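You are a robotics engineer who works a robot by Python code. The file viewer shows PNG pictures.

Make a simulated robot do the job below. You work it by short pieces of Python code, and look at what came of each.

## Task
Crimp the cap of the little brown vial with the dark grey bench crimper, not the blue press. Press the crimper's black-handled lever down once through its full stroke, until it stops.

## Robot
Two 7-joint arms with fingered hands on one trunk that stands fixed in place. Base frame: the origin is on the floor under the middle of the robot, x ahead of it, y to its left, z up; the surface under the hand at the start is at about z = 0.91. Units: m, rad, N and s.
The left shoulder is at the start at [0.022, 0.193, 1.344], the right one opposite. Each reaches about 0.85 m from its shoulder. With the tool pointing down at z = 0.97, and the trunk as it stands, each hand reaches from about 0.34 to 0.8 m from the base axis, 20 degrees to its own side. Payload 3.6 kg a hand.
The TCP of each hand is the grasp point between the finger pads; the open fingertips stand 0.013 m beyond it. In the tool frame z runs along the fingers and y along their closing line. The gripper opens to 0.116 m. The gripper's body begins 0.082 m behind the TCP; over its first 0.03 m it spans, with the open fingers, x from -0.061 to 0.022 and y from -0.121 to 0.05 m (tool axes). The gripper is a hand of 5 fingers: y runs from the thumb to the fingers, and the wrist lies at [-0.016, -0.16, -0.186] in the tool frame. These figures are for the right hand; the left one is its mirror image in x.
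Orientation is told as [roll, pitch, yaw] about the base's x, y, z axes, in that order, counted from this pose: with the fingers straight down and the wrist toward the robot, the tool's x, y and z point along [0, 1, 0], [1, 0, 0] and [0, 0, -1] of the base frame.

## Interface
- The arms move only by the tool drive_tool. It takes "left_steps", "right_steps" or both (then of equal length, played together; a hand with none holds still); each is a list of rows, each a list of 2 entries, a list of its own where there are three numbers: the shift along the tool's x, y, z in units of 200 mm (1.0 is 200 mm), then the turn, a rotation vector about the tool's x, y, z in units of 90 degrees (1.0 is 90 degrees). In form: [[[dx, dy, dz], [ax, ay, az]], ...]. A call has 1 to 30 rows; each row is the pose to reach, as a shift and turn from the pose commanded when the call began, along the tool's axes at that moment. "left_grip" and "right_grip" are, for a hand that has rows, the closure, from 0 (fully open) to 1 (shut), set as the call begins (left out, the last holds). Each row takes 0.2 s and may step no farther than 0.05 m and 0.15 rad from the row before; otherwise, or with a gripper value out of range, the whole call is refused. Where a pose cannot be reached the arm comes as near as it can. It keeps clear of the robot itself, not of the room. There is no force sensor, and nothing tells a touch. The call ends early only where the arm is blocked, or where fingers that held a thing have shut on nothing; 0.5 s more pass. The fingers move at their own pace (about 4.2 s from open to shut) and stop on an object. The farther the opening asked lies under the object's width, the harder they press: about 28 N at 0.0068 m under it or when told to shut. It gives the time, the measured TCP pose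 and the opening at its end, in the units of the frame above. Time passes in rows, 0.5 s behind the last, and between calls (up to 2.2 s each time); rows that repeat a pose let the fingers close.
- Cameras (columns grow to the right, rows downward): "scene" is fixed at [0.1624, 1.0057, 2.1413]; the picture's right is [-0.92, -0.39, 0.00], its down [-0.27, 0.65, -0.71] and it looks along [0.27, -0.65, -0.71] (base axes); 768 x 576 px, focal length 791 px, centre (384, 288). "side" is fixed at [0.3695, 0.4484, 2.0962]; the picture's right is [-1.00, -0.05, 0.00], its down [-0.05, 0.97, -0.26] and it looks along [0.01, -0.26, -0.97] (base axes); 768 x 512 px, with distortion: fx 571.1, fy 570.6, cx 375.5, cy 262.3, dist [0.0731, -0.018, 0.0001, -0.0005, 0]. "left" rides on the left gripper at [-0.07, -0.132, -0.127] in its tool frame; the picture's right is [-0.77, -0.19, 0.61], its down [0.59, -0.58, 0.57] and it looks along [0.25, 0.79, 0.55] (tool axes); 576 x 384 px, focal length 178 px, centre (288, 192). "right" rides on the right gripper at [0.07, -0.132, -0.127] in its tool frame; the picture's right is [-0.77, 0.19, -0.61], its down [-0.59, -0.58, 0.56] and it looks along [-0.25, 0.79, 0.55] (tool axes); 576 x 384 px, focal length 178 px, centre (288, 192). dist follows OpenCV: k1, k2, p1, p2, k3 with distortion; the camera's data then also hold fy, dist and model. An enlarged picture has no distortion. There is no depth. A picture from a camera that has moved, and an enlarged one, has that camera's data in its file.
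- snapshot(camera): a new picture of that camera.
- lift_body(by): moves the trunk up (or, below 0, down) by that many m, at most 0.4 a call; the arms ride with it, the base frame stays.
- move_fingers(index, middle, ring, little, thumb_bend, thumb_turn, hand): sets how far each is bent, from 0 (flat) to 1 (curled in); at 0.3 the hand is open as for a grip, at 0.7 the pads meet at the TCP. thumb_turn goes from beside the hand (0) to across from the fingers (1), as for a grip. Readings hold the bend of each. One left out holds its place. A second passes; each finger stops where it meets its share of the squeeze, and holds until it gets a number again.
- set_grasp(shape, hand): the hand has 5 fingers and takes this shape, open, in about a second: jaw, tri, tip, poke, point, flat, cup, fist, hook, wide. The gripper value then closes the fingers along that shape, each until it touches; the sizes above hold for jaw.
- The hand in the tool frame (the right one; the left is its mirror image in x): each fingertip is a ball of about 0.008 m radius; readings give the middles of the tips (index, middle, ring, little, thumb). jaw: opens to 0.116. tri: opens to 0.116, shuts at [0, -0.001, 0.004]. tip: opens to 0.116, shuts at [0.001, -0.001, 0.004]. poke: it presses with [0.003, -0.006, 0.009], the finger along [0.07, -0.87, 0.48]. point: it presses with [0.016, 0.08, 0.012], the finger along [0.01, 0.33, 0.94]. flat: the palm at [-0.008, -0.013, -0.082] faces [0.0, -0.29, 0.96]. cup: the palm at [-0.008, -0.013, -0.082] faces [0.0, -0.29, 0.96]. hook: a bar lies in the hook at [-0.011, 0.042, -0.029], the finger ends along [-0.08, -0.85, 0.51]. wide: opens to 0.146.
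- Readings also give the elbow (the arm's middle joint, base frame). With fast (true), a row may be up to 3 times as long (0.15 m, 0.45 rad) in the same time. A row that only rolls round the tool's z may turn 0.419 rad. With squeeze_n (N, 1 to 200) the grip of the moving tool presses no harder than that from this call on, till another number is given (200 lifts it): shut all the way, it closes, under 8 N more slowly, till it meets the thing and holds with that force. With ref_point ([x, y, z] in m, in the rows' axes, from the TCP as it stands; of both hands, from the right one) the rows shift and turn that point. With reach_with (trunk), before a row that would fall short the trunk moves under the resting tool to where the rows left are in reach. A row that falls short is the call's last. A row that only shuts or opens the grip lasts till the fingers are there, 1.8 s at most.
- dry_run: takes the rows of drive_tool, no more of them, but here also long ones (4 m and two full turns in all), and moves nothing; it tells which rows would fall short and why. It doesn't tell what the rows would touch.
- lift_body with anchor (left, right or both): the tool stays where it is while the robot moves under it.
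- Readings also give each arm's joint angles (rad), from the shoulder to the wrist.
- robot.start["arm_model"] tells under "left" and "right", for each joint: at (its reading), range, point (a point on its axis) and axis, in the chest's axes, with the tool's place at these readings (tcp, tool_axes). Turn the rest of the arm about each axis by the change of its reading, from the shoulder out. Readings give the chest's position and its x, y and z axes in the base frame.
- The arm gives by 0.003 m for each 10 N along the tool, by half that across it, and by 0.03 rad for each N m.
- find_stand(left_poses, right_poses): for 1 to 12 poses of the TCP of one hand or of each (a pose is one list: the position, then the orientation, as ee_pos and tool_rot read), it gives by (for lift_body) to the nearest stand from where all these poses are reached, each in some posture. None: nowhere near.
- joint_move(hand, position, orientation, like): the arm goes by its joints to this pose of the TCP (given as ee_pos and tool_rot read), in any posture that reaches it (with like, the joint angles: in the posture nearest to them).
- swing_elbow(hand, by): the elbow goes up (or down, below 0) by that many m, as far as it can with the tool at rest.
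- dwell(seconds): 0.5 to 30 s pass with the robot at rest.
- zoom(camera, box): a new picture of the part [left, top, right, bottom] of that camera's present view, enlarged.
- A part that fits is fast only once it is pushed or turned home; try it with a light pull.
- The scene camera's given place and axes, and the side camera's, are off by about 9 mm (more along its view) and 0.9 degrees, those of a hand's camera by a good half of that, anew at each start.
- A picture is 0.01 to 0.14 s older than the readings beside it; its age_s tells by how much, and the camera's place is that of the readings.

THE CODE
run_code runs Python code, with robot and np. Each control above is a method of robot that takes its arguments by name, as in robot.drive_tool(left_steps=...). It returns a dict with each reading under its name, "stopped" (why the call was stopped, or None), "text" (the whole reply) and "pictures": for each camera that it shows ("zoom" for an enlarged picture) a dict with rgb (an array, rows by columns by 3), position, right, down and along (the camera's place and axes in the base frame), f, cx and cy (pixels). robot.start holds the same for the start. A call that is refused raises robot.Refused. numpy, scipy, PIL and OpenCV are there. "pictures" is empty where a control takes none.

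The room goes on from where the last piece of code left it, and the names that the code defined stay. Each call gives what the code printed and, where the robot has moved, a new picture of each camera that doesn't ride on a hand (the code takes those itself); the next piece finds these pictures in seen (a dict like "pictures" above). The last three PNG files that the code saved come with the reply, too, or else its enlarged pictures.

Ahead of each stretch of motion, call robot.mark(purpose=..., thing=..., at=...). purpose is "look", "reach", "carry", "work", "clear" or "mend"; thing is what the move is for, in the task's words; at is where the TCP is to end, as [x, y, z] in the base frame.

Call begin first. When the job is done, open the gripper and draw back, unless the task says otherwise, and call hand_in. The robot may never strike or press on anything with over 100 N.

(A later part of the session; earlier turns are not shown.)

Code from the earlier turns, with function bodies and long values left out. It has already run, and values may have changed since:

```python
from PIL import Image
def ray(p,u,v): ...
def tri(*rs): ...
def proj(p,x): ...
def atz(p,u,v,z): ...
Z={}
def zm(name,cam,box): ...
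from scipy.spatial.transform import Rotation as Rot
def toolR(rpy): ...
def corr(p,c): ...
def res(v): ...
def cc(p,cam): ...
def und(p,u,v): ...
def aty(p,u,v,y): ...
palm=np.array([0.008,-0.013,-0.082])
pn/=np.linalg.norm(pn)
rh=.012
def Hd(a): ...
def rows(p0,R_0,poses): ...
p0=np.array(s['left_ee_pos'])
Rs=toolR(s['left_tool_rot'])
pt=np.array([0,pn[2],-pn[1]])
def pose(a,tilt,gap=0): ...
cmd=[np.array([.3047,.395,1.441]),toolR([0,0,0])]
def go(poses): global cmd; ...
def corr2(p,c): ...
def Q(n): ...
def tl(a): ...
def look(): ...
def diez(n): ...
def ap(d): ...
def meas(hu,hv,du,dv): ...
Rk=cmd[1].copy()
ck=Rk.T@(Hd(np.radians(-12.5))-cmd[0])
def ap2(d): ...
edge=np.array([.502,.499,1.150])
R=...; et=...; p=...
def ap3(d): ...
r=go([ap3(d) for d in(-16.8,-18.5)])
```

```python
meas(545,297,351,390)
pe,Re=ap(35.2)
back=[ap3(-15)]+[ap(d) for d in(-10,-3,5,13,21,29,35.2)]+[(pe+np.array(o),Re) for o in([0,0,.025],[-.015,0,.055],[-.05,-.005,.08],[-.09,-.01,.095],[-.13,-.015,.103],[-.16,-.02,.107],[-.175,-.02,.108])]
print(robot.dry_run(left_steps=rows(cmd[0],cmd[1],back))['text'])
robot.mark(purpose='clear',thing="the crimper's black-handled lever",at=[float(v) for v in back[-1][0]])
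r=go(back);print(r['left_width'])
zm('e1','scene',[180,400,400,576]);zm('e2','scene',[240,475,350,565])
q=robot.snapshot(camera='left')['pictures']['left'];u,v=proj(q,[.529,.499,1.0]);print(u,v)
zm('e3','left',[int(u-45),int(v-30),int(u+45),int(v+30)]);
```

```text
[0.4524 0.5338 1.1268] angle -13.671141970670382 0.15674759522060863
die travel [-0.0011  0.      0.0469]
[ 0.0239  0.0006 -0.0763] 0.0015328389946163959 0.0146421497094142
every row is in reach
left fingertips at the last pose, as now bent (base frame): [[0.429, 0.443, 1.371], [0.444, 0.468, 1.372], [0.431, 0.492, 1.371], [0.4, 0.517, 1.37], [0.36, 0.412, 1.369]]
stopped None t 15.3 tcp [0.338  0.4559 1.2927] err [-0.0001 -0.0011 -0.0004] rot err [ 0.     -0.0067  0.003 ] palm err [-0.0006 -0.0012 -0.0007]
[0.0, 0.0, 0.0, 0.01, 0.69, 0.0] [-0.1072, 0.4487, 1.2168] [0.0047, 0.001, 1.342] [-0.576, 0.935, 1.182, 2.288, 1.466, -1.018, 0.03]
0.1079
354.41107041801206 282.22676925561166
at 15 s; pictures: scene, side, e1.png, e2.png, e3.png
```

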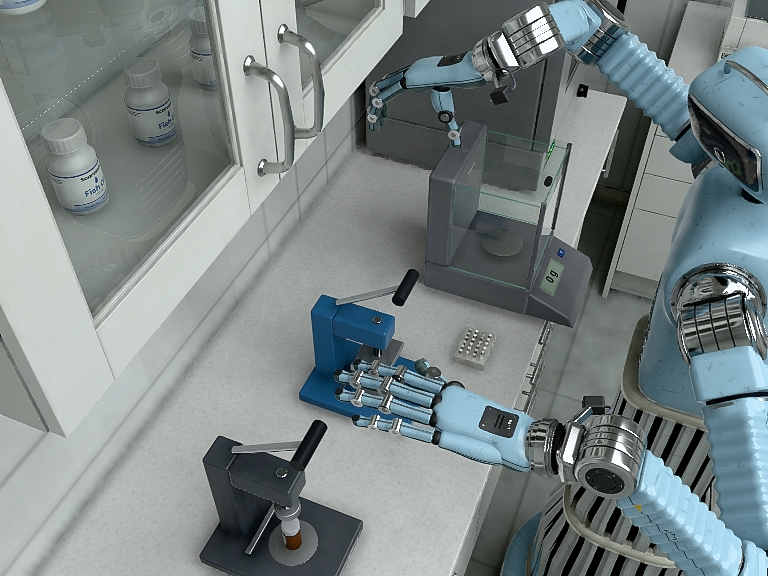

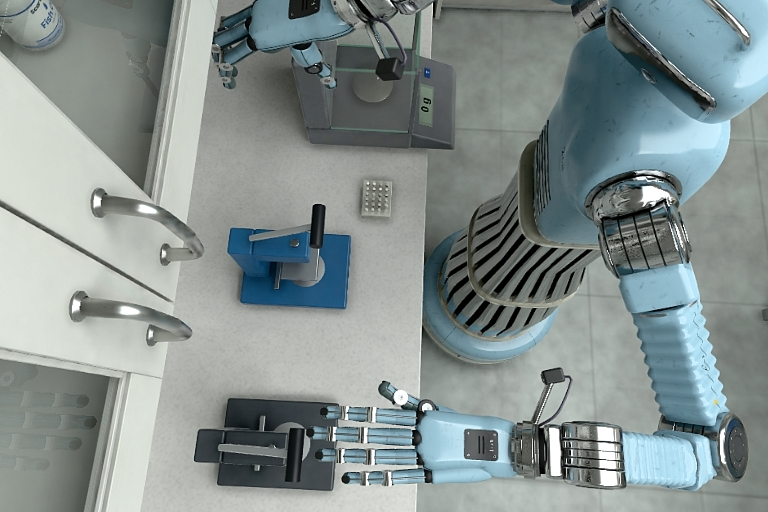

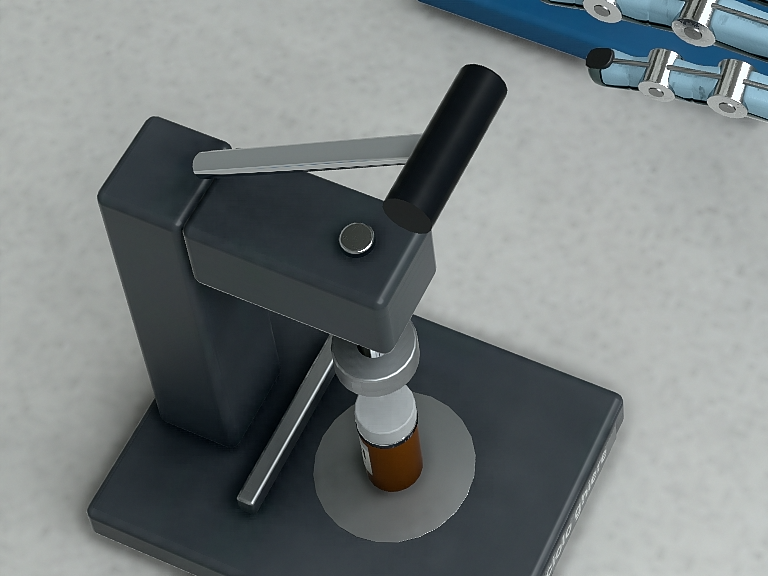

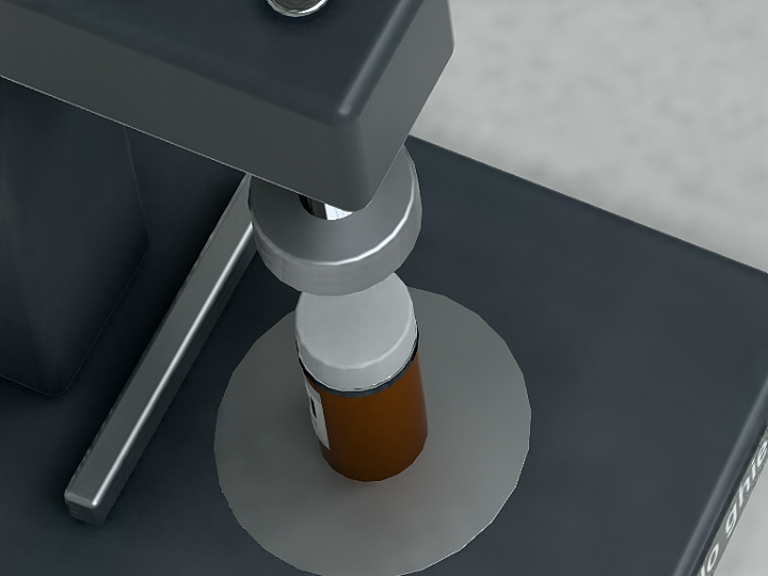

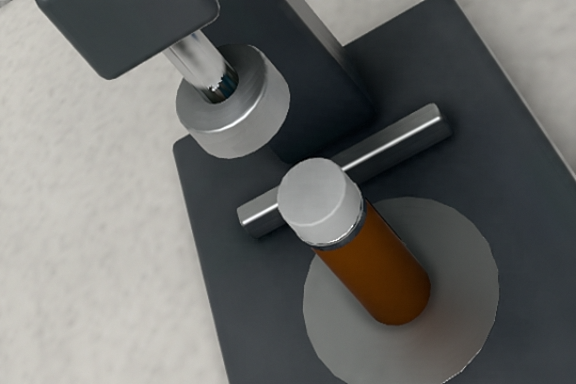

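Request:
hand_in()

```text
Handed in.
```

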